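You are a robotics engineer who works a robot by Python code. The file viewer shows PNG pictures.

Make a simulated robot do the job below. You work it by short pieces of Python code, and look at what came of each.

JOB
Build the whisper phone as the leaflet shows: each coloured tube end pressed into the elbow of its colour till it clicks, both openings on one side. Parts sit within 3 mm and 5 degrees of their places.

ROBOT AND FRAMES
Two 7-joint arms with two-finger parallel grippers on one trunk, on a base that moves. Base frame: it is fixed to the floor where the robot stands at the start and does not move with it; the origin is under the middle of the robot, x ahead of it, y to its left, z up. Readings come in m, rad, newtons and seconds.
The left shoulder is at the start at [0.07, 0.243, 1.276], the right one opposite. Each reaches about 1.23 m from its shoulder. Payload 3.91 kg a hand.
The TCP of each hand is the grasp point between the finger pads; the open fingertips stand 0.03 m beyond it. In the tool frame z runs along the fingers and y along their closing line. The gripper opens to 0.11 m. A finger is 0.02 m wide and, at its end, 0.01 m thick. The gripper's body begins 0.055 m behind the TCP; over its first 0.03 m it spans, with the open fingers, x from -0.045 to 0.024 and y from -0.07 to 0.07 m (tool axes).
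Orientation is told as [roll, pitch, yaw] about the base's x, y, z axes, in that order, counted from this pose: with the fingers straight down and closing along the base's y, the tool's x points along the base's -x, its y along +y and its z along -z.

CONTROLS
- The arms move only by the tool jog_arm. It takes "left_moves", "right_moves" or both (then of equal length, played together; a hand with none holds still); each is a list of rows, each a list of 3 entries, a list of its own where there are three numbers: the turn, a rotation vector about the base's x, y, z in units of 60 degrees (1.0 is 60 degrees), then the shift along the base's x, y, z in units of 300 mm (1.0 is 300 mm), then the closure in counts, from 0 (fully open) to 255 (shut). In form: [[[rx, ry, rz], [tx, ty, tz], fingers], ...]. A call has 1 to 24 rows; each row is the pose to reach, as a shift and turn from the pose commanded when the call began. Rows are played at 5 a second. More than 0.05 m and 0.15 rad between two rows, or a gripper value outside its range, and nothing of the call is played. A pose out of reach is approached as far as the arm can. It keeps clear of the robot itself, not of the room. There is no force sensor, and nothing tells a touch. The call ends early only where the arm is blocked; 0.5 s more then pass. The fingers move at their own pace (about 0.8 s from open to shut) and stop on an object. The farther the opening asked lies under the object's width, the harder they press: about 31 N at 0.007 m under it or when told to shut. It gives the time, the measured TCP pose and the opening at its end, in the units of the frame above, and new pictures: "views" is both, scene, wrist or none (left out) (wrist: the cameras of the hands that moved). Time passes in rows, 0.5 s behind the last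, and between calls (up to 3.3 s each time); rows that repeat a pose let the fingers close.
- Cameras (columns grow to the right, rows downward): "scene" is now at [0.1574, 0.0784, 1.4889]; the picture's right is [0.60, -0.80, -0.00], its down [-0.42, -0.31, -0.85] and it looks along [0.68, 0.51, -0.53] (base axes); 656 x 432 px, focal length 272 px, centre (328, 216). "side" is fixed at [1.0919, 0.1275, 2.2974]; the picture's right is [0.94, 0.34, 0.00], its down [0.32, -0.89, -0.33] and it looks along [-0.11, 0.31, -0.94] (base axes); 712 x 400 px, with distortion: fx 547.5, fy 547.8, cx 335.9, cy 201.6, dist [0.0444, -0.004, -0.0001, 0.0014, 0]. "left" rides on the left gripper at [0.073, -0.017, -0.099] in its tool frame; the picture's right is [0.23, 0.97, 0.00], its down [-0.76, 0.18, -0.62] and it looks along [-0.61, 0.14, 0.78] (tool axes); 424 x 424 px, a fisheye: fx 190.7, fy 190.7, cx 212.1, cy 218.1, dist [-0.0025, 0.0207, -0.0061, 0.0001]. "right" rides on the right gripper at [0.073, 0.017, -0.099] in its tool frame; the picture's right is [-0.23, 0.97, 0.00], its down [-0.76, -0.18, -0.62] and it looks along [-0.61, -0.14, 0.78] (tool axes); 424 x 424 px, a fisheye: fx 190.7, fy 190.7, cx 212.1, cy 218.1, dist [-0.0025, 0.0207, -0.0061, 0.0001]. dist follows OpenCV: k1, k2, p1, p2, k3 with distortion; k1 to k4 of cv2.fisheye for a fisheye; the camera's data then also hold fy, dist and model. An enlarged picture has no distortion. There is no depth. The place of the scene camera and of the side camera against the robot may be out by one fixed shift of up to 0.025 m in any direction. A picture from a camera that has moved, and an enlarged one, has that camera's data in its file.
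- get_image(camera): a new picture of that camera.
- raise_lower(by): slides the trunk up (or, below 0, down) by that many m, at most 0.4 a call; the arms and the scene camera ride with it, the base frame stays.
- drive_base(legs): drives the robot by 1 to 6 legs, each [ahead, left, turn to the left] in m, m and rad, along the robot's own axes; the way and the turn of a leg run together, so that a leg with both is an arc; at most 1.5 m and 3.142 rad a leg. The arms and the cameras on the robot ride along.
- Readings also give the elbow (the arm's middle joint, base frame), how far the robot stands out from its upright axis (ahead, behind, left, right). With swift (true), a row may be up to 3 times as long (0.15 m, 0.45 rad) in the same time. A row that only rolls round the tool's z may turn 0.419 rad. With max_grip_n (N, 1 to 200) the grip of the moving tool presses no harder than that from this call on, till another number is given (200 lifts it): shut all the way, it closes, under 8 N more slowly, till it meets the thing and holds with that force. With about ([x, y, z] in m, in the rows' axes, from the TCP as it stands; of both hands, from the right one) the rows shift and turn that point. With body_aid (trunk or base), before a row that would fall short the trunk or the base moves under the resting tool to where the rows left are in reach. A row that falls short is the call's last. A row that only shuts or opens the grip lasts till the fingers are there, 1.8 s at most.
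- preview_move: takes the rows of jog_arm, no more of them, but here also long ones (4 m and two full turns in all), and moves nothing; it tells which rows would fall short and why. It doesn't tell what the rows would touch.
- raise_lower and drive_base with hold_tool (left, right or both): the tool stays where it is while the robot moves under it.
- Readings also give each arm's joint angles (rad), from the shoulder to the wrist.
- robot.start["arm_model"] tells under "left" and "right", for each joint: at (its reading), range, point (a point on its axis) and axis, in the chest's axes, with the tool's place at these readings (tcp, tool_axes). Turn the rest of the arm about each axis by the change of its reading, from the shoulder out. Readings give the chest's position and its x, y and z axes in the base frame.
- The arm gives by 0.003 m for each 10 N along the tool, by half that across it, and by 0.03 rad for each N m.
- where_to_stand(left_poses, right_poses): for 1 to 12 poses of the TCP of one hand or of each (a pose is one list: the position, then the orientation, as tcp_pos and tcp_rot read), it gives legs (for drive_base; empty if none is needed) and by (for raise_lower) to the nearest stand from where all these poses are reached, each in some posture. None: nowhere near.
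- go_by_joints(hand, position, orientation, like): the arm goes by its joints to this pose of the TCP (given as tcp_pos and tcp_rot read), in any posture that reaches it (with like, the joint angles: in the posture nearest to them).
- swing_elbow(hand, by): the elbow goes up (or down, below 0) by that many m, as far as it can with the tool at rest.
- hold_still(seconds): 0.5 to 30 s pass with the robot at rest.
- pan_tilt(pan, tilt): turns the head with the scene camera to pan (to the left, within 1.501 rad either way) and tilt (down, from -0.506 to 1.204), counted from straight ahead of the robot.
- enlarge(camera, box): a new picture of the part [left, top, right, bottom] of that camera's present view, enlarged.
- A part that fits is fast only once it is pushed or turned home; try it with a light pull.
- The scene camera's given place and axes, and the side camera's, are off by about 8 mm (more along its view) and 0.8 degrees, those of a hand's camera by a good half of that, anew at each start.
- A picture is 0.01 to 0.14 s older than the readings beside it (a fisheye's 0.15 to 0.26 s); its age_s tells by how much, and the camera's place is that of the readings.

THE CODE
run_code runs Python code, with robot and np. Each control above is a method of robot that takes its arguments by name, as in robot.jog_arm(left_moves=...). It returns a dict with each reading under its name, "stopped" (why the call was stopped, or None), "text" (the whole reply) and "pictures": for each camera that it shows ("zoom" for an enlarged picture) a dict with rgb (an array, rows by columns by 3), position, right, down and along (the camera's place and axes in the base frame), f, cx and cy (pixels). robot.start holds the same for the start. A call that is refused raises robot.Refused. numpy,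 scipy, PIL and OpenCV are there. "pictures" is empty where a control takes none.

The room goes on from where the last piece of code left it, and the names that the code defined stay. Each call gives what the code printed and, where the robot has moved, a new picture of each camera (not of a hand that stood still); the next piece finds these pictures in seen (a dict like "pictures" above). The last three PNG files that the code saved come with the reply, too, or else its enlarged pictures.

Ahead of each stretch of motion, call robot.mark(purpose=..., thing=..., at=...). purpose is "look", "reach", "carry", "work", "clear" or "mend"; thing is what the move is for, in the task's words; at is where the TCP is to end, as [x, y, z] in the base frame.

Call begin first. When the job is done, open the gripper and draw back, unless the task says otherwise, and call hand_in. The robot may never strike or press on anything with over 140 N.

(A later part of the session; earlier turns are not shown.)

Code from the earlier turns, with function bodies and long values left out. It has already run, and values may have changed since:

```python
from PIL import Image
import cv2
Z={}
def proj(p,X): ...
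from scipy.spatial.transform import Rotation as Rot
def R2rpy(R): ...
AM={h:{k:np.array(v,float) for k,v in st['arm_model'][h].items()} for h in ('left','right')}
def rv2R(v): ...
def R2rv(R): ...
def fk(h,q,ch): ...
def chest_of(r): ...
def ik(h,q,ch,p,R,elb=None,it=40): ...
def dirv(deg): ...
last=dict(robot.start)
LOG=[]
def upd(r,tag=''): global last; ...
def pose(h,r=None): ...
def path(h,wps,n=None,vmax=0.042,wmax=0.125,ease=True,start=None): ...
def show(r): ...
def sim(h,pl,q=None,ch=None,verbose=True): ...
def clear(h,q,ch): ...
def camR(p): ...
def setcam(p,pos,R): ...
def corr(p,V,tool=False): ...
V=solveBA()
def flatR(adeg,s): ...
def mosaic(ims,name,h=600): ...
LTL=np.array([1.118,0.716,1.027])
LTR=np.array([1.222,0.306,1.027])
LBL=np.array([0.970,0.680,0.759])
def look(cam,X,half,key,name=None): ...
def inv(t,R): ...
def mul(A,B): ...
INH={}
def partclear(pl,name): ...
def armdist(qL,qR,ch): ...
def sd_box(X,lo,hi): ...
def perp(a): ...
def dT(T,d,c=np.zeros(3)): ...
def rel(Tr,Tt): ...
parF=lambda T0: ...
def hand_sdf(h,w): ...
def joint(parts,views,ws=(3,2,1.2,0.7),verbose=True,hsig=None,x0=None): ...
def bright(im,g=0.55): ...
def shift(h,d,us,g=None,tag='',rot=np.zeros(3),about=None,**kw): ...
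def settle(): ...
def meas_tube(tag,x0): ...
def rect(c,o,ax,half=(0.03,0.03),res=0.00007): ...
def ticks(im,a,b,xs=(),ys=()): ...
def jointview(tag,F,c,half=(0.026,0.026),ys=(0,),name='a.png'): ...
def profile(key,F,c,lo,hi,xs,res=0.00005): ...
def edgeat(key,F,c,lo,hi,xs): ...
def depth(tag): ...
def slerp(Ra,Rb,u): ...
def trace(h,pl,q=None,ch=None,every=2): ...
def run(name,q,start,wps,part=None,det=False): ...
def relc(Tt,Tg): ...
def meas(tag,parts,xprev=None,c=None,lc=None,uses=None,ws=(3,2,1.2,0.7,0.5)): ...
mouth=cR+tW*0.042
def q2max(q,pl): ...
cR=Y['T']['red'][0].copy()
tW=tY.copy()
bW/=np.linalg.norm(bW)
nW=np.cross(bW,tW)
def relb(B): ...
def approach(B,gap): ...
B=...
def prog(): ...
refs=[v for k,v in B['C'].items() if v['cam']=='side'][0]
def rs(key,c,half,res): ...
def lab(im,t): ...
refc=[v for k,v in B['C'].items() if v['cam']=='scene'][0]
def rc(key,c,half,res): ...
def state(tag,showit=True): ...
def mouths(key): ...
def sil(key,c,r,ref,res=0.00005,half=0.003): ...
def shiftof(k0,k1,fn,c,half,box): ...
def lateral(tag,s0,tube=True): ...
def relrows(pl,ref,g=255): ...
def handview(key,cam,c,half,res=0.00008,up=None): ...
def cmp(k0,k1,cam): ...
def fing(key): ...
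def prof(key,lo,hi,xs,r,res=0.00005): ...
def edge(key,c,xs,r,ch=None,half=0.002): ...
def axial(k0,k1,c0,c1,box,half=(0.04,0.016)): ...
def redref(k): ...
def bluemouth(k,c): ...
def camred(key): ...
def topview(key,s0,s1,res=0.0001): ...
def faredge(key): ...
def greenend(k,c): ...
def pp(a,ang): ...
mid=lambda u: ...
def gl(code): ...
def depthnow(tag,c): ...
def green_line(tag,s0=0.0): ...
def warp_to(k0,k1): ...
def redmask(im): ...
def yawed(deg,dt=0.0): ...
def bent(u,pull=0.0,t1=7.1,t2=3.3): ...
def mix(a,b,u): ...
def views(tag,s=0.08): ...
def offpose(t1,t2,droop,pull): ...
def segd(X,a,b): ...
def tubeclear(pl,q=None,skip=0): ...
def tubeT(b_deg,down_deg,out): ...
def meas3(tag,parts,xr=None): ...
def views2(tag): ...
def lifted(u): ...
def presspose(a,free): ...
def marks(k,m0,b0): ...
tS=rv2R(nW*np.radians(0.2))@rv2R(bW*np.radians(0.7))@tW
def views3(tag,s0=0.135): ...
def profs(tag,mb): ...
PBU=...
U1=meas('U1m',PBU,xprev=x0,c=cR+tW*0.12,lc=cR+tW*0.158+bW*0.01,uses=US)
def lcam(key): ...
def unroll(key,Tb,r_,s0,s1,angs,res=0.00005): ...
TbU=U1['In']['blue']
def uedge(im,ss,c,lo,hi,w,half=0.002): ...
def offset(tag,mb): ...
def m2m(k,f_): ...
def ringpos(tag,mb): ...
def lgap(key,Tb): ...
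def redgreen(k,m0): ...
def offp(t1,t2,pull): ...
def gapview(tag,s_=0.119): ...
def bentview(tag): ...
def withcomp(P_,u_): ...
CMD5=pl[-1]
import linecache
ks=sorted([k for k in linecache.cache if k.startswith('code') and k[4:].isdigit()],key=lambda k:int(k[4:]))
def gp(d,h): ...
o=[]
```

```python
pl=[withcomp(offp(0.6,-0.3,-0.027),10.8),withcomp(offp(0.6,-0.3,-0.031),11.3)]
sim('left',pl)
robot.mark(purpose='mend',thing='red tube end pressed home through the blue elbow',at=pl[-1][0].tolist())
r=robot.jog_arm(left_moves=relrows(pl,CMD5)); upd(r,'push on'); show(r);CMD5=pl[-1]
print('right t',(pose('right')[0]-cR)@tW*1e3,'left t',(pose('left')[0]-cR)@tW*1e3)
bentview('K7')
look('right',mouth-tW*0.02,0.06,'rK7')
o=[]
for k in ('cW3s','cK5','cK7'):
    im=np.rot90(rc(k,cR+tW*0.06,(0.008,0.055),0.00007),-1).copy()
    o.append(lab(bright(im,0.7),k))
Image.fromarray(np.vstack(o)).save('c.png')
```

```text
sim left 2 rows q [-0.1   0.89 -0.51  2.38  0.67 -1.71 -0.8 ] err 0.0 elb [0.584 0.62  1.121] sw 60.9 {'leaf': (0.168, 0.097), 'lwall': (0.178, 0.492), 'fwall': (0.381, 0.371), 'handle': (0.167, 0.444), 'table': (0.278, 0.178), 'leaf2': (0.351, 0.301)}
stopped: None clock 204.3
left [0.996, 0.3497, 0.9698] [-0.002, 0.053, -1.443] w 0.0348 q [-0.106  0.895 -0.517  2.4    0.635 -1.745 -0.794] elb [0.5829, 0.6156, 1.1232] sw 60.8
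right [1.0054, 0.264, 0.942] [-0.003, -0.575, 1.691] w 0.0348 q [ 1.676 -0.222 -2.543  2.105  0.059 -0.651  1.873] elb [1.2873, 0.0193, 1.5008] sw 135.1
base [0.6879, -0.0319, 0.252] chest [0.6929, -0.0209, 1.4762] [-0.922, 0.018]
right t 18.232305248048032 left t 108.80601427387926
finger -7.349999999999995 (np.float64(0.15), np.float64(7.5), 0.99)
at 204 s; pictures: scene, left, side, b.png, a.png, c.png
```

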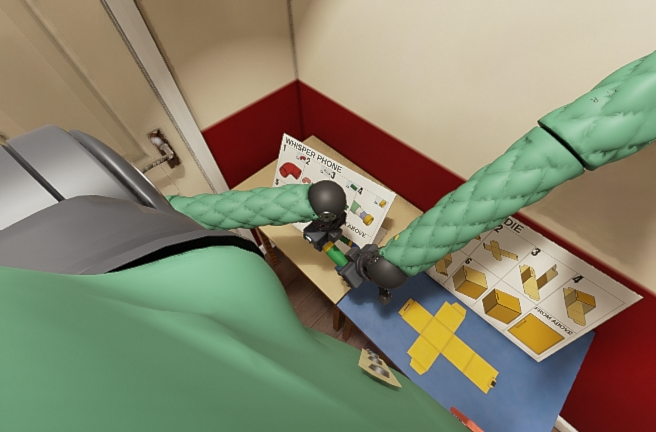

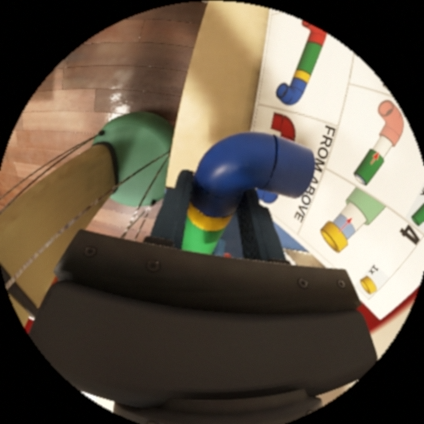

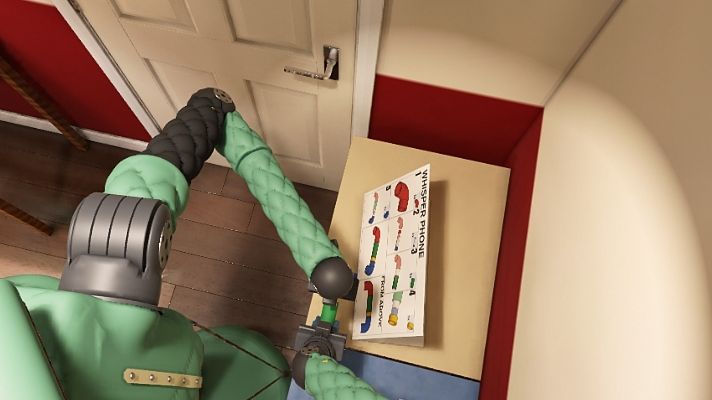

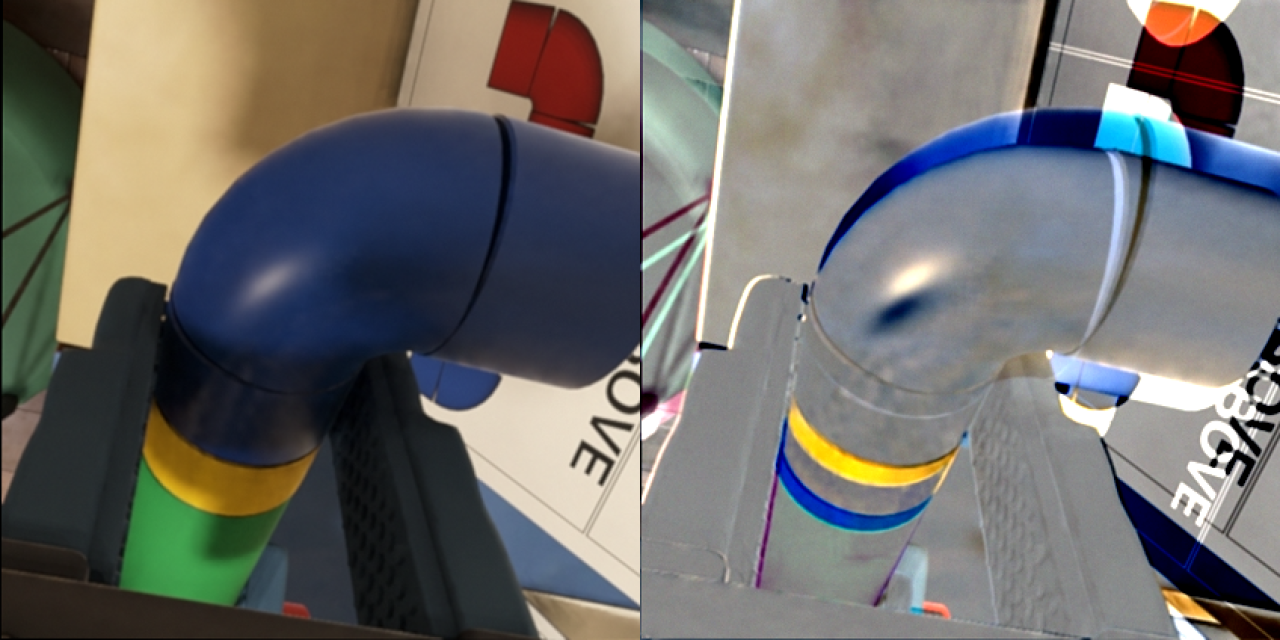

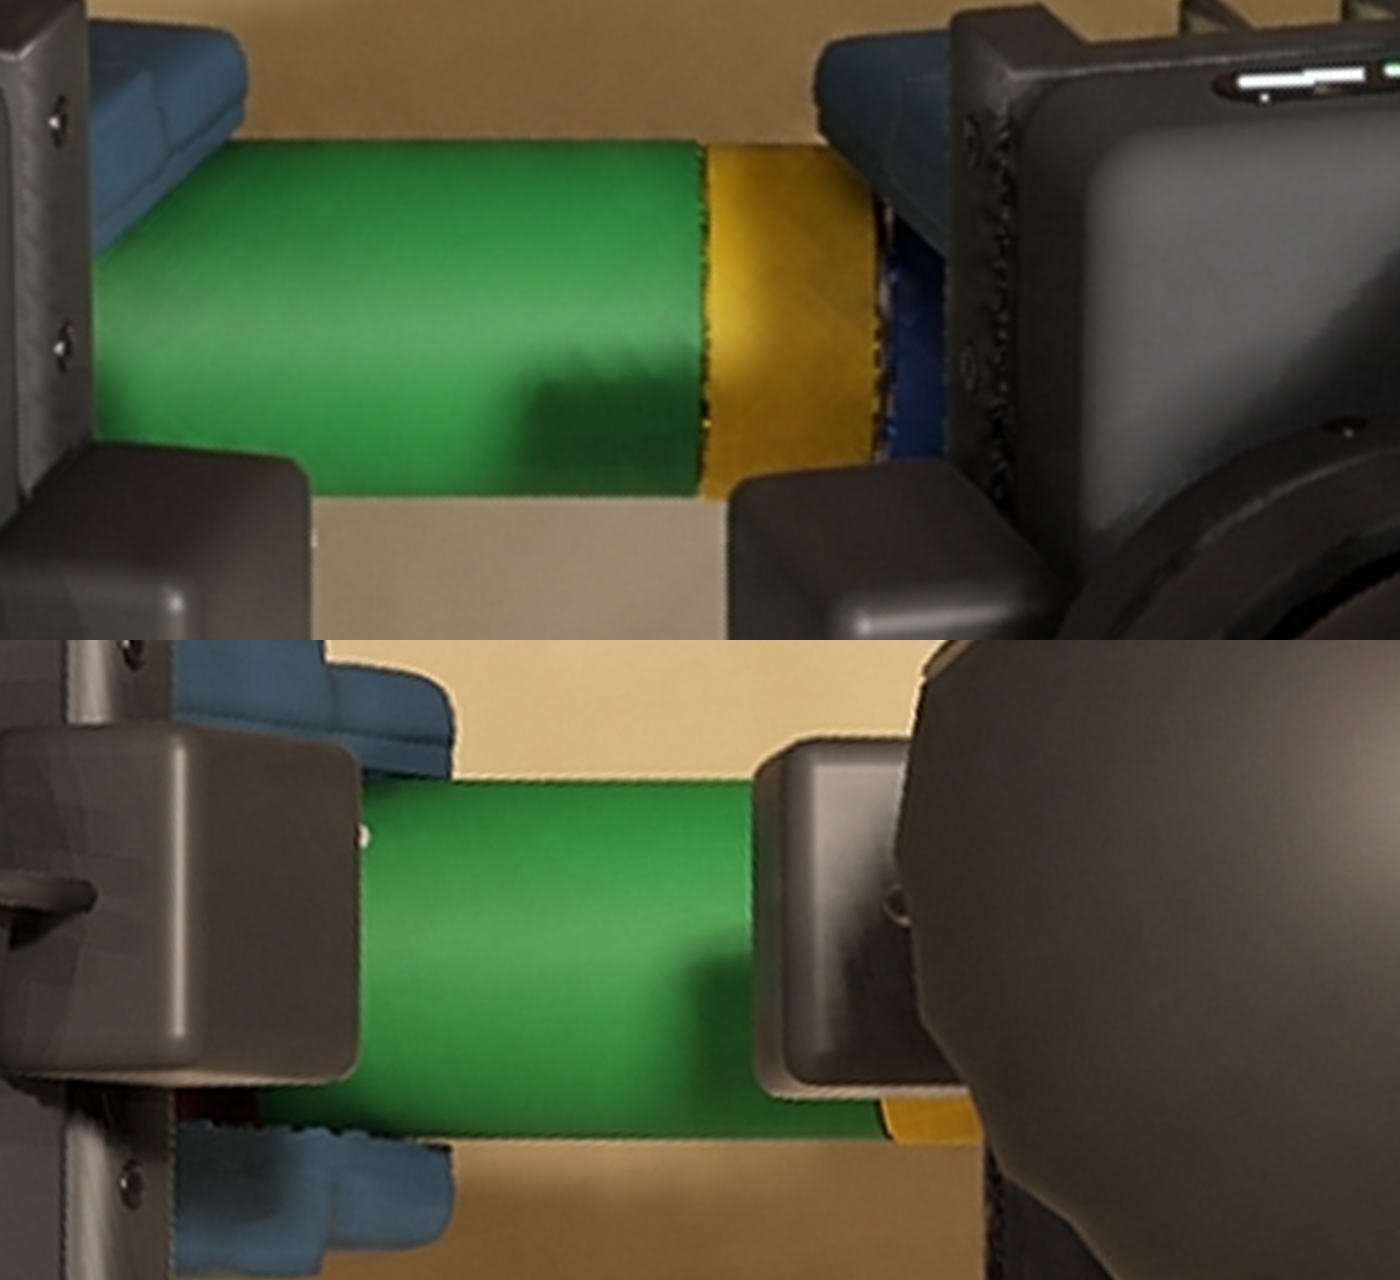

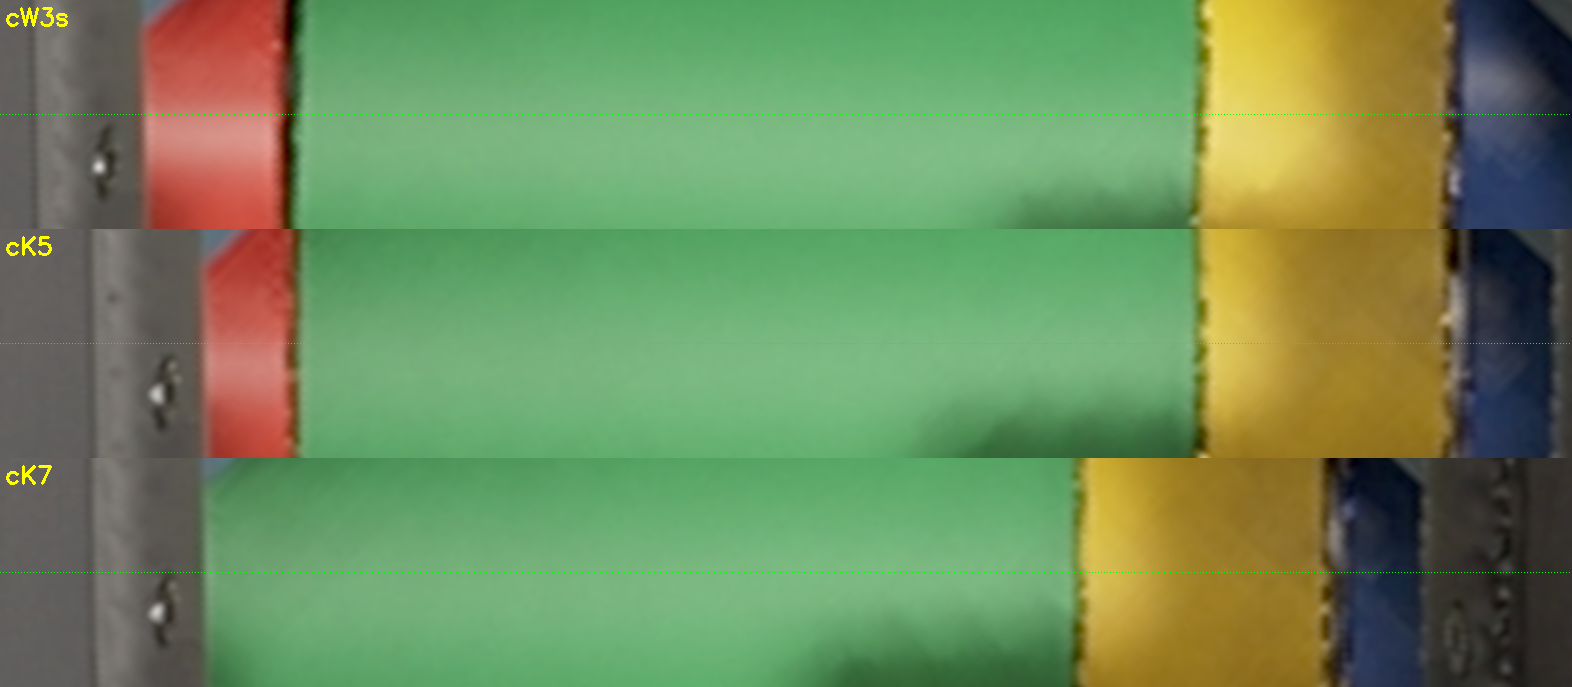

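```python
def topmap(cam,x0=0.86,x1=1.16,y0=0.12,y1=0.72,res=0.0005,z=0.759,key=None):
    if key is None:
        f=dict(robot.get_image(camera=cam)['pictures'][cam]);f['cam']=cam
    else: f=Z[key]
    c=corr(f,V)
    Y,X=np.meshgrid(np.arange(y1,y0,-res),np.arange(x1,x0,-res))
    uv=proj(c,np.c_[X.ravel(),Y.ravel(),np.full(X.size,z)]).reshape(*X.shape,2).astype(np.float32)
    im=cv2.remap(f['rgb'],uv[...,0],uv[...,1],cv2.INTER_CUBIC)
    for y in np.arange(0.15,y1,0.05):
        u=int((y1-y)/res);cv2.line(im,(u,0),(u,12),(255,255,0),1);cv2.putText(im,'%.2f'%y,(u-18,28),0,0.5,(255,255,0),1)
    for x in np.arange(0.9,x1,0.05):
        v=int((x1-x)/res);cv2.line(im,(0,v),(12,v),(255,255,0),1);cv2.putText(im,'%.2f'%x,(14,v+5),0,0.5,(255,255,0),1)
    return im
look('scene',[1.0,0.4,0.76],0.3,'ctop');look('side',[1.0,0.4,0.76],0.3,'stop')
Image.fromarray(np.vstack([topmap('scene',key='ctop'),topmap('side',key='stop')])).save('a.png')
print(LTL,LTR,LBL)
```

```text
[1.118 0.716 1.027] [1.222 0.306 1.027] [0.97  0.68  0.759]
at 204 s; pictures: a.png
```

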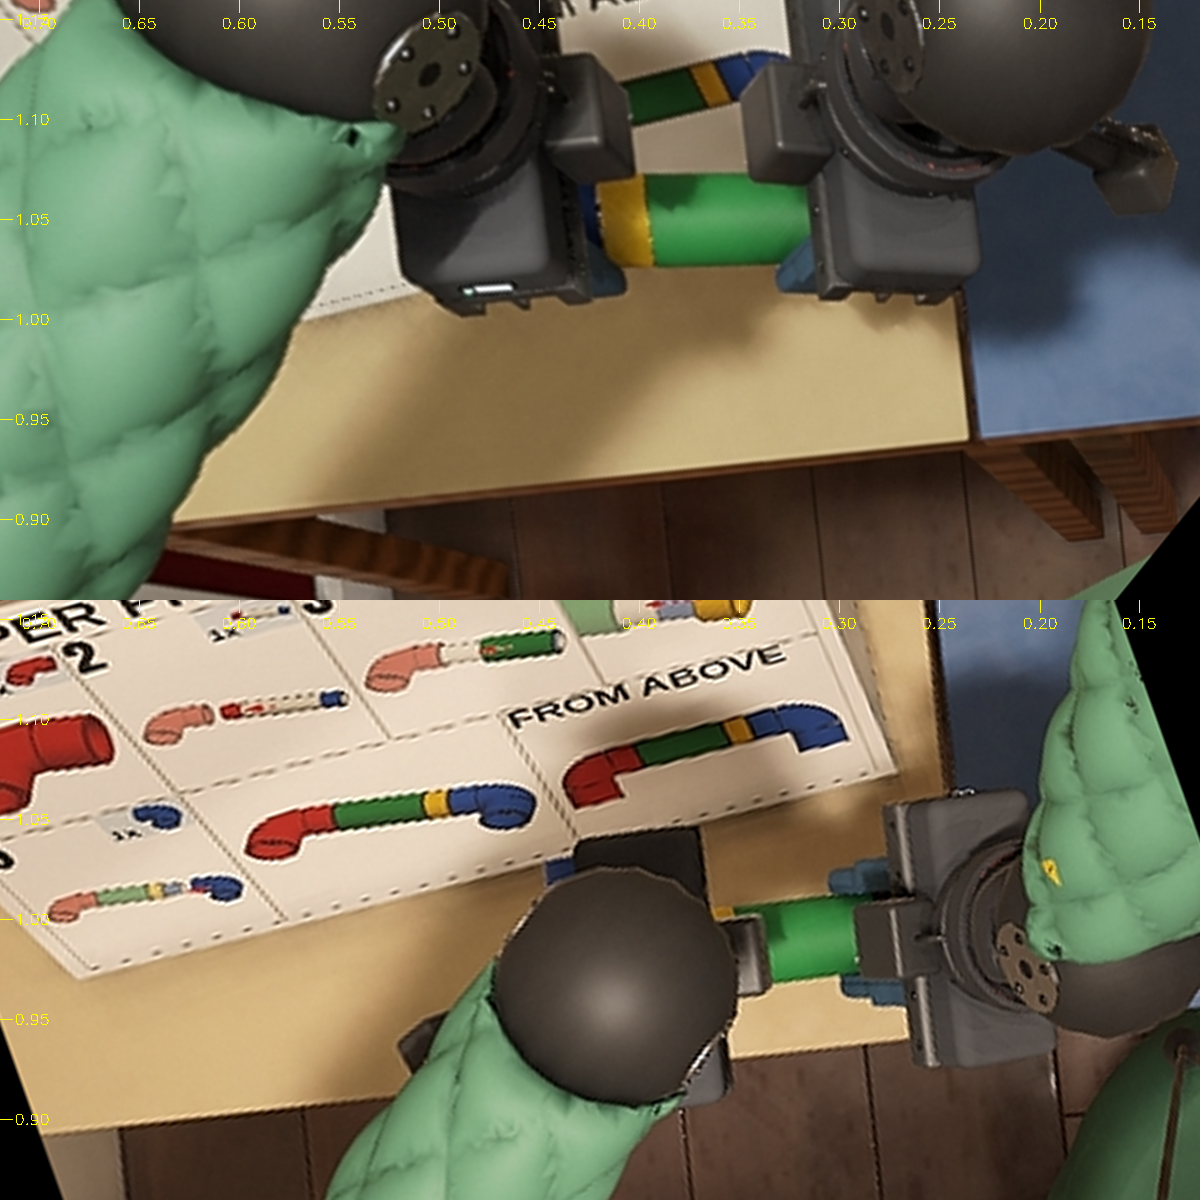

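```python
print({k:{a:b for a,b in v.items() if a!='T'} for k,v in PBU.items()})
PBK=dict(red=dict(PBU['red'],T=dT(B['In']['red'],np.r_[-0.0154,0,0,0,0,0]),sig=[.0015,.0007,.0007,.015,.02,.02]),
  tube=dict(PBU['tube'],T=(np.array([0.0218,0,0]),PBU['tube']['T'][1]),sig=[.0003,.0003,.0002,.015,.015,.0001]),
  green=dict(PBU['green'],T=(np.array([0,0.0,0.0204]),np.eye(3))),ring=dict(PBU['ring'],T=(np.array([0,0.0,0.0824]),np.eye(3))),
  blue=dict(PBU['blue'],T=dT(TbU,np.r_[-0.0045,0,0,0,0,0]),sig=[.0015,.0007,.0007,.015,.02,.02]))
x0=np.r_[np.zeros(30),U1['x'][-30:]]
K8=meas('K8m',PBK,xprev=x0,c=cR+tW*0.07,lc=pose('left')[0]+tW*0.025+bW*0.012-nW*0.018,uses=dict(l=dict(red=[],tube=[]),r=dict(tube=[],blue=[]),s=dict(tube=[]),c=dict(tube=[])))
print(rel(K8['T']['red'],K8['T']['tube']));print(relb(K8))
for k,old in (('red',B['In']['red']),('blue',TbU)):
    d=mul(inv(*old),K8['In'][k]);print(k,'moved in hand',np.round((d[0]+d[1]@[0.032,0,0]-[0.032,0,0])*1e3,2),np.degrees(R2rv(d[1])).round(2))
```

```text
{'red': {'kind': 'elbow', 'sig': [0.0003, 0.0003, 0.0003, 0.006, 0.012, 0.006], 'c': array([0.032, 0.   , 0.   ]), 'hand': 'right'}, 'tube': {'kind': 'tube', 'on': 'red', 'sig': [0.0001, 0.0001, 0.0001, 0.003, 0.003, 0.0001]}, 'green': {'kind': 'green', 'on': 'tube', 'sig': [0.0003, 0.0003, 0.0003, 0.003, 0.003, 0.0001]}, 'ring': {'kind': 'ring', 'on': 'tube', 'sig': [0.0003, 0.0003, 0.0004, 0.006, 0.006, 0.0001]}, 'blue': {'kind': 'elbow', 'sig': [0.0007, 0.0007, 0.0007, 0.008, 0.008, 0.015], 'c': array([0.032, 0.   , 0.   ]), 'hand': 'left'}}
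lK8m green {-1: (19, 0.04), 1: (13, 0.08)}
lK8m ring {-1: (6, 0.04), 0: (22, 0.04), 1: (17, 0.06)}
lK8m blue {-1: (73, 0.36), 0: (24, 0.11), 1: (28, 0.15)}
rK8m red {-1: (80, 0.22), 0: (22, 0.14), 1: (19, 0.14)}
rK8m green {-1: (28, 0.11), 1: (22, 0.09)}
rK8m ring {-1: (6, 0.1), 0: (12, 0.17), 1: (20, 0.12)}
sK8m red {0: (1, 0.18)}
sK8m green {-1: (39, 0.06)}
sK8m blue {-1: (2, 0.34), 1: (16, 0.13)}
cK8m green {-1: (40, 0.02), 1: (17, 0.13)}
cK8m ring {-1: (5, 0.03), 0: (16, 0.08), 1: (10, 0.13)}
cK8m blue {0: (10, 0.16)}
  d red [0.49 0.23 0.46] [0.6  1.04 0.09]
  d tube [-0.16  0.31 -0.03] [-0.31  0.09 -0.  ]
  d green [-0.21  0.23  0.13] [-0.02  0.    0.  ]
  d ring [ 0.05  0.08 -0.34] [ 0.27  0.01 -0.  ]
  d blue [-1.12 -0.02  0.41] [-0.23 -0.95 -0.36]
  d lK8m [-0.04 -0.04  0.24] [ 0.04  0.01 -0.01]
  d rK8m [ 0.09  0.09 -0.11] [-0.03  0.03 -0.02]
  d sK8m [ 0.37 -1.76 -0.07] [0.06 0.02 0.02]
  d cK8m [ 0.06 -3.49 -1.56] [ 0.06  0.01 -0.02]
  d right hand [-0.37  0.26  0.25] [-0.01 -0.04 -0.02]
gap -20.23  b -0.16  z(-n) 0.31 mm; tilt b 0.29 z 0.44 deg
gap -21.79  b 0.49  z(-n) 0.13 mm; tilt b -0.75 z 0.72; roll -0.10 deg
red moved in hand [-14.91   0.23   0.46] [0.6  1.04 0.09]
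blue moved in hand [-5.62 -0.02  0.41] [-0.23 -0.95 -0.36]
at 204 s; pictures: a.png, b.png
```

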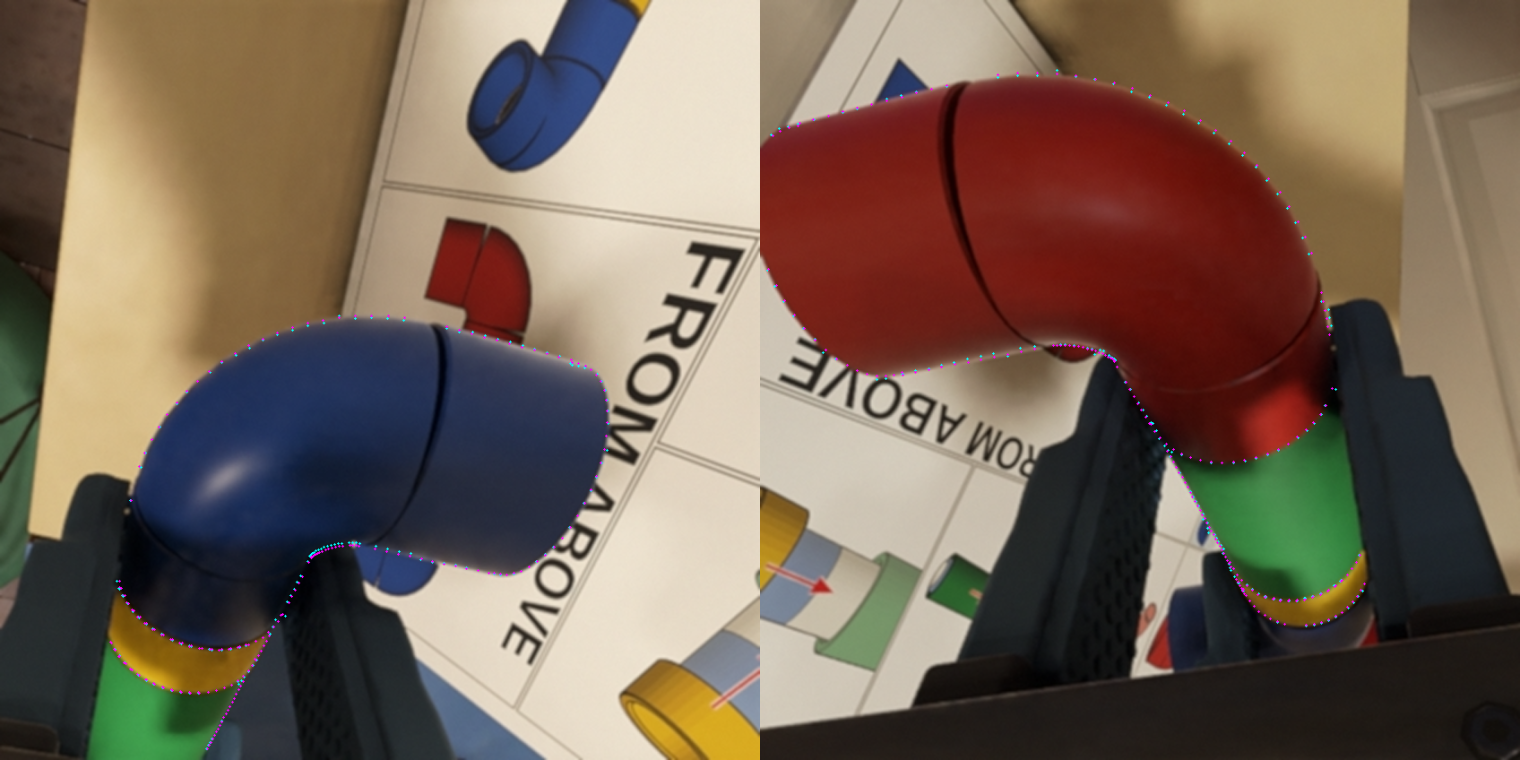

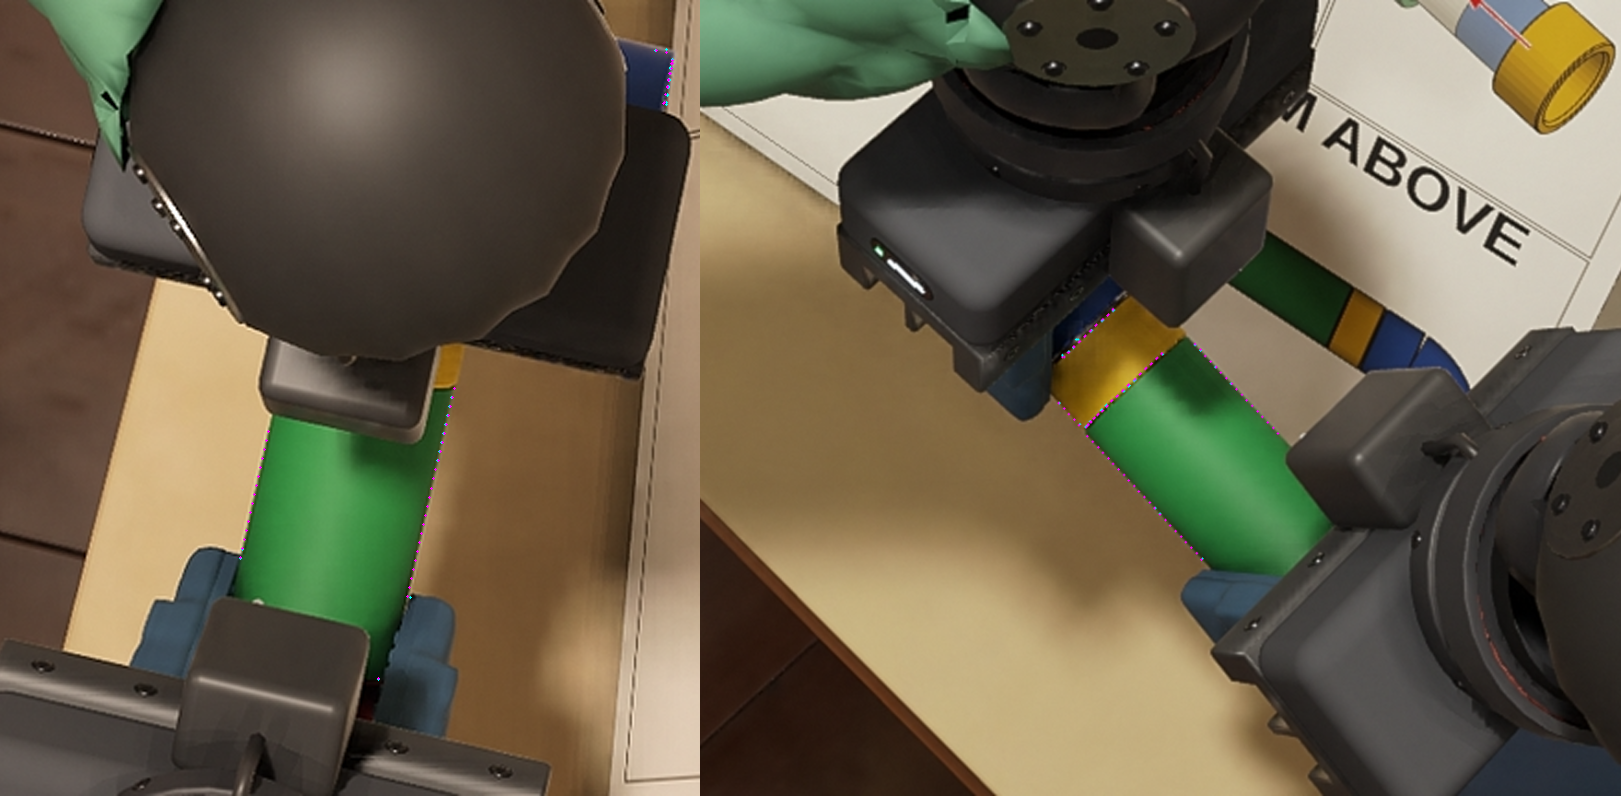

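```python
rest=[d for t,d in LOG if t in ('blue down','grip tube','grasp blue 2','blue carry 2','blue near 3','blue near 4')]
PR0=(np.mean([pose('right',d)[0] for d in rest],0),Rot.from_matrix(np.array([pose('right',d)[1] for d in rest])).mean().as_matrix())
print(PR0[0],R2rpy(PR0[1]))
RELH=mul(inv(*pose('right')),pose('left'))
AZ=96.7;tL=dirv(AZ);bL=dirv(AZ-90);nL=np.array([0,0,1.])
cL=np.array([0.9671,0.315,0.7773])
FT=(cL,flatR(AZ,-1))
PRT=mul(FT,inv(*K8['In']['red']));PLT=mul(PRT,RELH)
Bt=mul(PLT,K8['In']['blue']);print('blue on table',Bt[0],np.degrees(R2rv(Bt[1]@flatR(AZ-180,1).T)).round(2),(Bt[0]-cL)@np.c_[tL,bL,nL]*1e3)
print(PRT[0],R2rpy(PRT[1]),PLT[0],R2rpy(PLT[1]))
PL0=mul(PR0,RELH);d=PL0[0]-CMD5[0];print('ease by',d@np.c_[tS,bW,nW]*1e3,np.degrees(R2rv(PL0[1]@CMD5[1].T))@np.c_[tS,bW,nW])
ch=chest_of(last)
qR=sim('right',path('right',[PRT],start=PR0));qL=sim('left',path('left',[PLT],start=PL0));print('arms',armdist(qL,qR,ch),armdist(np.array(last['left_joint angles']),np.array(last['right_joint angles']),ch))
for h,q in (('left',qL),('right',qR)): print(h,(q-AM[h]['range'][:,0]).round(2),(AM[h]['range'][:,1]-q).round(2))
sim('right',[(PRT[0]-tL*a_,PRT[1]) for a_ in (0.02,0.04,0.06)],q=qR);sim('left',[(PLT[0]+tL*a_,PLT[1]) for a_ in (0.02,0.04,0.06)],q=qL)
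```

```text
[1.0045 0.2697 0.942 ] [-0.0053 -0.591   1.6937]
blue on table [0.9483 0.4763 0.7752] [-1.1  -0.23  0.48] [162.4076   0.1968  -2.0987]
[0.9621 0.3557 0.7956] [-0.0125 -0.2698  1.6946] [0.952  0.4457 0.7963] [ 0.0051 -0.2523 -1.444 ]
ease by [13.4937  0.3633  0.1292] [0.1145 2.778  0.3516]
sim right 6 rows q [ 1.39 -0.4  -2.53  1.66  0.83 -0.59  1.18] err 0.0033 elb [1.217 0.098 1.361] sw 124.3 {'leaf': (0.109, 0.039), 'lwall': (0.564, 0.536), 'fwall': (0.101, 0.375), 'handle': (0.525, 0.516), 'table': (0.102, 0.004), 'leaf2': (0.254, 0.254)}
sim left 6 rows q [-0.35  1.   -0.39  2.01  0.93 -1.11 -1.17] err 0.0 elb [0.508 0.636 1.178] sw 84.8 {'leaf': (0.094, 0.029), 'lwall': (0.154, 0.338), 'fwall': (0.385, 0.374), 'handle': (0.173, 0.329), 'table': (0.104, 0.005), 'leaf2': (0.36, 0.314)}
arms 0.028508318291748273 0.027858486976087064
left [0.8  1.4  2.17 1.98 3.79 0.9  1.83] [3.32 1.57 2.96 0.5  1.93 3.12 4.17]
right [2.54 0.   0.04 1.62 3.69 1.41 4.18] [1.57 2.97 5.09 0.86 2.03 2.6  1.83]
sim right 3 rows q [ 1.39 -0.31 -2.54  1.77  0.7  -0.64  1.24] err 0.0 elb [1.246 0.058 1.354] sw 122.7 {'leaf': (0.113, 0.043), 'lwall': (0.583, 0.555), 'fwall': (0.124, 0.404), 'handle': (0.543, 0.534), 'table': (0.103, 0.005), 'leaf2': (0.24, 0.244)}
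sim left 3 rows q [-0.38  1.07 -0.35  1.95  1.04 -1.05 -1.27] err 0.0 elb [0.507 0.658 1.211] sw 91.9 {'leaf': (0.087, 0.022), 'lwall': (0.134, 0.278), 'fwall': (0.415, 0.403), 'handle': (0.186, 0.276), 'table': (0.104, 0.005), 'leaf2': (0.418, 0.372)}
at 204 s; pictures: none, as the robot has not moved
```

```python
print(AM['right']['range'])
ch0=chest_of(last)
def lowered(dz):
    c=list(ch0);c[0]=np.array(c[0])+[0,0,dz];return tuple(c)
for dz in (0.05,0,-0.05,-0.1,-0.15,-0.2):
    c=lowered(dz);up=np.array([0,0,dz]);print('dz',dz)
    qR=sim('right',path('right',[PRT],start=(PR0[0]+up,PR0[1]),vmax=0.015,wmax=0.04),ch=c);qL=sim('left',path('left',[PLT],start=(PL0[0]+up,PL0[1]),vmax=0.015,wmax=0.04),ch=c);print('   arms',round(armdist(qL,qR,c),3))
```

```text
[[-1.1519  2.9671]
 [-0.4014  2.5656]
 [-2.5656  2.5656]
 [ 0.0349  2.5133]
 [-2.8623  2.8623]
 [-2.0071  2.0071]
 [-3.002   3.002 ]]
dz 0.05
sim right 16 rows q [ 1.29 -0.4  -2.57  1.56  0.81 -0.58  1.14] err 0.0005 elb [1.205 0.092 1.363] sw 121.9 {'leaf': (0.111, 0.041), 'lwall': (0.562, 0.535), 'fwall': (0.093, 0.372), 'handle': (0.523, 0.514), 'table': (0.103, 0.005), 'leaf2': (0.262, 0.272)}
sim left 18 rows q [-0.32  0.94 -0.44  1.92  0.9  -1.07 -1.22] err 0.0 elb [0.514 0.618 1.201] sw 83.5 {'leaf': (0.094, 0.029), 'lwall': (0.165, 0.338), 'fwall': (0.382, 0.371), 'handle': (0.193, 0.329), 'table': (0.104, 0.005), 'leaf2': (0.376, 0.329)}
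   arms 0.027
dz 0
sim right 13 rows q [ 1.39 -0.4  -2.53  1.66  0.83 -0.6   1.17] err 0.0012 elb [1.217 0.098 1.36 ] sw 124.0 {'leaf': (0.11, 0.04), 'lwall': (0.563, 0.535), 'fwall': (0.094, 0.372), 'handle': (0.524, 0.515), 'table': (0.103, 0.005), 'leaf2': (0.255, 0.253)}
sim left 15 rows q [-0.35  0.99 -0.39  2.01  0.93 -1.11 -1.17] err 0.0 elb [0.508 0.636 1.177] sw 84.6 {'leaf': (0.094, 0.029), 'lwall': (0.155, 0.338), 'fwall': (0.382, 0.372), 'handle': (0.169, 0.329), 'table': (0.104, 0.005), 'leaf2': (0.357, 0.313)}
   arms 0.028
dz -0.05
sim right 11 rows q [ 1.49 -0.4  -2.48  1.74  0.87 -0.61  1.19] err 0.0014 elb [1.225 0.101 1.356] sw 125.8 {'leaf': (0.11, 0.039), 'lwall': (0.563, 0.535), 'fwall': (0.095, 0.373), 'handle': (0.524, 0.515), 'table': (0.103, 0.005), 'leaf2': (0.25, 0.234)}
sim left 12 rows q [-0.39  1.05 -0.33  2.11  0.96 -1.15 -1.13] err 0.0 elb [0.504 0.652 1.154] sw 85.7 {'leaf': (0.094, 0.029), 'lwall': (0.139, 0.338), 'fwall': (0.382, 0.372), 'handle': (0.152, 0.329), 'table': (0.104, 0.005), 'leaf2': (0.34, 0.297)}
   arms 0.028
dz -0.1
sim right 10 rows q [ 1.58 -0.4  -2.43  1.82  0.92 -0.61  1.21] err 0.0016 elb [1.228 0.104 1.355] sw 127.9 {'leaf': (0.107, 0.035), 'lwall': (0.563, 0.535), 'fwall': (0.096, 0.373), 'handle': (0.524, 0.515), 'table': (0.103, 0.005), 'leaf2': (0.236, 0.214)}
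sim left 10 rows q [-0.43  1.1  -0.26  2.19  1.01 -1.18 -1.08] err 0.0 elb [0.502 0.669 1.133] sw 86.9 {'leaf': (0.094, 0.029), 'lwall': (0.123, 0.338), 'fwall': (0.383, 0.372), 'handle': (0.144, 0.329), 'table': (0.104, 0.005), 'leaf2': (0.324, 0.283)}
   arms 0.028
dz -0.15
sim right 10 rows q [ 1.69 -0.4  -2.38  1.89  0.97 -0.6   1.22] err 0.0017 elb [1.227 0.104 1.357] sw 130.4 {'leaf': (0.094, 0.022), 'lwall': (0.563, 0.535), 'fwall': (0.096, 0.373), 'handle': (0.524, 0.515), 'table': (0.086, 0.002), 'leaf2': (0.21, 0.196)}
sim left 10 rows q [-0.47  1.16 -0.17  2.27  1.06 -1.21 -1.04] err 0.0 elb [0.502 0.683 1.113] sw 88.0 {'leaf': (0.094, 0.024), 'lwall': (0.108, 0.338), 'fwall': (0.383, 0.372), 'handle': (0.139, 0.329), 'table': (0.104, 0.005), 'leaf2': (0.307, 0.274)}
   arms 0.028
dz -0.2
sim right 10 rows q [ 1.8  -0.4  -2.33  1.95  1.04 -0.58  1.22] err 0.0019 elb [1.22  0.104 1.362] sw 133.4 {'leaf': (0.072, 0.023), 'lwall': (0.563, 0.535), 'fwall': (0.096, 0.373), 'handle': (0.524, 0.515), 'table': (0.039, 0.0), 'leaf2': (0.183, 0.183)}
sim left 10 rows q [-0.53  1.21 -0.06  2.34  1.13 -1.25 -1.01] err 0.0 elb [0.501 0.696 1.092] sw 88.6 {'leaf': (0.071, 0.018), 'lwall': (0.096, 0.338), 'fwall': (0.383, 0.372), 'handle': (0.131, 0.329), 'table': (0.084, 0.0), 'leaf2': (0.291, 0.261)}
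   arms 0.028
at 204 s; pictures: none, as the robot has not moved
```

```python
ch=ch0
q0=np.array(last['right_joint angles'])
for da in (0,0.015,0.05):
    q=sim('right',path('right',[(PRT[0]-tL*da,PRT[1])],start=PR0,vmax=0.015,wmax=0.04),verbose=False)
    for ez in (1.42,1.39,1.36,1.33,1.3,1.25,1.2):
        q2,e=ik('right',q,ch,PRT[0]-tL*da,PRT[1],elb=ez,it=200);P=fk('right',q2,ch)[2]
        print(da,ez,q2.round(2),round(e,4),P[3].round(3),clear('right',q2,ch)['fwall'],clear('right',q2,ch)['leaf'])
plR=path('right',[PRT],start=PR0);plL=path('left',[PLT],start=PL0,n=len(plR))
print(robot.preview_move(left_moves=relrows(plL,CMD5),right_moves=relrows(plR,PR0))['text'])
```

```text
0 1.42 [ 1.49 -0.4  -2.57  1.66  0.76 -0.47  1.42] 0.074 [1.226 0.099 1.407] (0.139, 0.347) (0.075, 0.004)
0 1.39 [ 1.44 -0.4  -2.57  1.66  0.81 -0.53  1.29] 0.041 [1.222 0.098 1.383] (0.143, 0.37) (0.086, 0.013)
0 1.36 [ 1.39 -0.4  -2.53  1.66  0.83 -0.59  1.17] 0.0012 [1.217 0.098 1.36 ] (0.149, 0.403) (0.11, 0.04)
0 1.33 [ 1.33 -0.33 -2.46  1.66  0.84 -0.67  1.06] 0.0 [1.232 0.067 1.33 ] (0.138, 0.404) (0.111, 0.041)
0 1.3 [ 1.27 -0.27 -2.39  1.66  0.83 -0.74  0.97] 0.0 [1.241 0.038 1.3  ] (0.132, 0.404) (0.111, 0.041)
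0 1.25 [ 1.17 -0.17 -2.28  1.66  0.81 -0.84  0.82] 0.0 [ 1.246 -0.009  1.25 ] (0.132, 0.404) (0.111, 0.041)
0 1.2 [ 1.07 -0.09 -2.16  1.66  0.77 -0.95  0.7 ] 0.0 [ 1.238 -0.052  1.2  ] (0.145, 0.404) (0.111, 0.041)
0.015 1.42 [ 1.49 -0.4  -2.57  1.69  0.72 -0.48  1.45] 0.0652 [1.227 0.099 1.408] (0.139, 0.359) (0.086, 0.015)
0.015 1.39 [ 1.44 -0.4  -2.57  1.69  0.77 -0.54  1.32] 0.0282 [1.223 0.098 1.384] (0.143, 0.381) (0.098, 0.026)
0.015 1.36 [ 1.39 -0.38 -2.53  1.69  0.8  -0.6   1.2 ] 0.0 [1.223 0.09  1.36 ] (0.143, 0.404) (0.113, 0.043)
0.015 1.33 [ 1.33 -0.31 -2.46  1.69  0.81 -0.67  1.08] 0.0 [1.238 0.058 1.33 ] (0.132, 0.404) (0.113, 0.043)
0.015 1.3 [ 1.27 -0.24 -2.39  1.69  0.81 -0.74  0.98] 0.0 [1.248 0.028 1.3  ] (0.126, 0.404) (0.113, 0.043)
0.015 1.25 [ 1.17 -0.15 -2.28  1.69  0.79 -0.85  0.84] 0.0 [ 1.252 -0.02   1.25 ] (0.128, 0.404) (0.113, 0.043)
0.015 1.2 [ 1.07 -0.07 -2.16  1.69  0.75 -0.95  0.71] 0.0 [ 1.243 -0.064  1.2  ] (0.141, 0.404) (0.113, 0.043)
0.05 1.42 [ 1.5  -0.4  -2.57  1.75  0.63 -0.51  1.52] 0.0583 [1.227 0.099 1.41 ] (0.139, 0.385) (0.113, 0.043)
0.05 1.39 [ 1.45 -0.4  -2.57  1.75  0.68 -0.56  1.38] 0.0278 [1.223 0.098 1.387] (0.143, 0.408) (0.125, 0.055)
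0.05 1.36 [ 1.4  -0.34 -2.55  1.75  0.71 -0.62  1.25] 0.0 [1.238 0.071 1.36 ] (0.131, 0.404) (0.117, 0.047)
0.05 1.33 [ 1.34 -0.26 -2.48  1.75  0.74 -0.69  1.13] 0.0 [1.253 0.036 1.33 ] (0.12, 0.404) (0.117, 0.047)
0.05 1.3 [ 1.28 -0.19 -2.41  1.75  0.74 -0.75  1.02] 0.0 [1.262 0.004 1.3  ] (0.115, 0.404) (0.117, 0.047)
0.05 1.25 [ 1.18 -0.1  -2.29  1.75  0.74 -0.86  0.87] 0.0 [ 1.265 -0.047  1.25 ] (0.118, 0.404) (0.117, 0.047)
0.05 1.2 [ 1.07 -0.01 -2.18  1.75  0.71 -0.95  0.73] 0.0 [ 1.255 -0.093  1.2  ] (0.133, 0.404) (0.117, 0.047)
every row is in reach
at 204 s; pictures: scene, side
```

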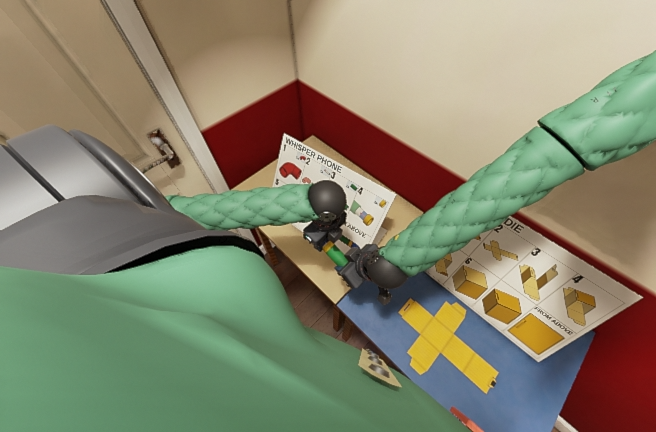

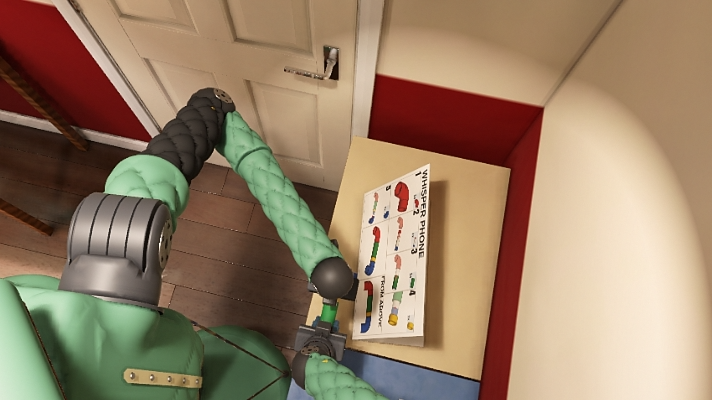

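```python
cL=np.array([0.9677,0.310,0.7773])
FT=(cL,rv2R(bL*np.radians(0.7))@flatR(AZ,-1))
PRT=mul(FT,inv(*K8['In']['red']));PLT=mul(PRT,RELH)
Bt=mul(PLT,K8['In']['blue']);print('blue on table',Bt[0])
hov=nL*0.010
plR=path('right',[(PRT[0]+hov+nL*0.03+tL*-0.004,slerp(PR0[1],PRT[1],0.92)),(PRT[0]+hov,PRT[1])],start=PR0,vmax=0.026,wmax=0.06)
plL=[mul(P_,RELH) for P_ in plR];plL=[(p_-tS*0.0008,R_) for p_,R_ in plL]
e1=mix(CMD5,PL0,0.45);e2=mix(CMD5,PL0,0.9)
plL=[e1,e2]+plL;plR=[PR0,PR0]+plR
qR=sim('right',plR);qL=sim('left',plL)
INH['blue']=K8['In']['blue'];print(partclear(plL,'blue'))
a=dict(left_moves=relrows(plL,CMD5),right_moves=relrows(plR,PR0))
pv=robot.preview_move(**a)['text'];print(pv);assert 'every' in pv
robot.mark(purpose='mend',thing='whisper phone, down to the table to redo the red click',at=plL[-1][0].tolist())
r=robot.jog_arm(**a);upd(r,'to table');show(r);CL=plL[-1];CR=plR[-1]
for h,C_ in (('left',CL),('right',CR)):
    P_=pose(h);print(h,'off',((P_[0]-C_[0])@np.c_[tL,bL,nL]*1e3).round(1),(np.degrees(R2rv(P_[1]@C_[1].T))@np.c_[tL,bL,nL]).round(2))
def tview(tag,s=0.08,hs=0.10):
    c=cL+tL*s;look('scene',c,hs,'c'+tag);look('side',c,hs,'s'+tag)
    o=[]
    for k,ref in (('c',refc),('s',refs)):
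        im=rect(setcam(Z[k+tag],ref['position'],camR(ref)),c,tL,(0.036,hs),res=hs/750)[0];o.append(np.rot90(im,-1))
    Image.fromarray(np.vstack(o)).save('a.png')
    look('left',pose('left')[0]+tL*0.012+bL*0.008-nL*0.02,0.055,'l'+tag);look('right',pose('right')[0]-tL*0.012+bL*0.008-nL*0.02,0.055,'r'+tag)
    mosaic([Z['l'+tag]['rgb'],Z['r'+tag]['rgb']],'b.png',760)
tview('T1')
```

```text
blue on table [0.9489 0.4713 0.7772]
sim right 10 rows q [ 1.42 -0.4  -2.53  1.69  0.8  -0.59  1.22] err 0.0008 elb [1.22  0.099 1.372] sw 125.3 {'leaf': (0.116, 0.045), 'lwall': (0.569, 0.54), 'fwall': (0.09, 0.371), 'handle': (0.529, 0.517), 'table': (0.113, 0.015), 'leaf2': (0.26, 0.253)}
sim left 10 rows q [-0.36  0.99 -0.38  2.04  0.91 -1.13 -1.15] err 0.0 elb [0.507 0.636 1.178] sw 83.7 {'leaf': (0.1, 0.034), 'lwall': (0.141, 0.345), 'fwall': (0.381, 0.37), 'handle': (0.167, 0.327), 'table': (0.115, 0.017), 'leaf2': (0.353, 0.306)}
{'leaf': 0.026, 'table': 0.01}
every row is in reach
stopped: None clock 207.6
left [0.9524, 0.4403, 0.8083] [0.009, -0.238, -1.444] w 0.0348 q [-0.375  1.002 -0.379  2.073  0.887 -1.134 -1.121] elb [0.5011, 0.6347, 1.1815] sw 83.9
right [0.9628, 0.3496, 0.8073] [-0.012, -0.292, 1.699] w 0.0348 q [ 1.375 -0.328 -2.47   1.723  0.763 -0.661  1.161] elb [1.2403, 0.0677, 1.3519] sw 119.0
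base [0.6879, -0.0319, 0.252] chest [0.6913, -0.018, 1.4749] [-0.922, 0.018]
left off [ 0.6 -0.3  0.7] [-0.21  0.12  0.05]
right off [-0.9  0.   1.2] [0.04 0.57 0.26]
at 208 s; pictures: scene, right, left, side, a.png, b.png
```

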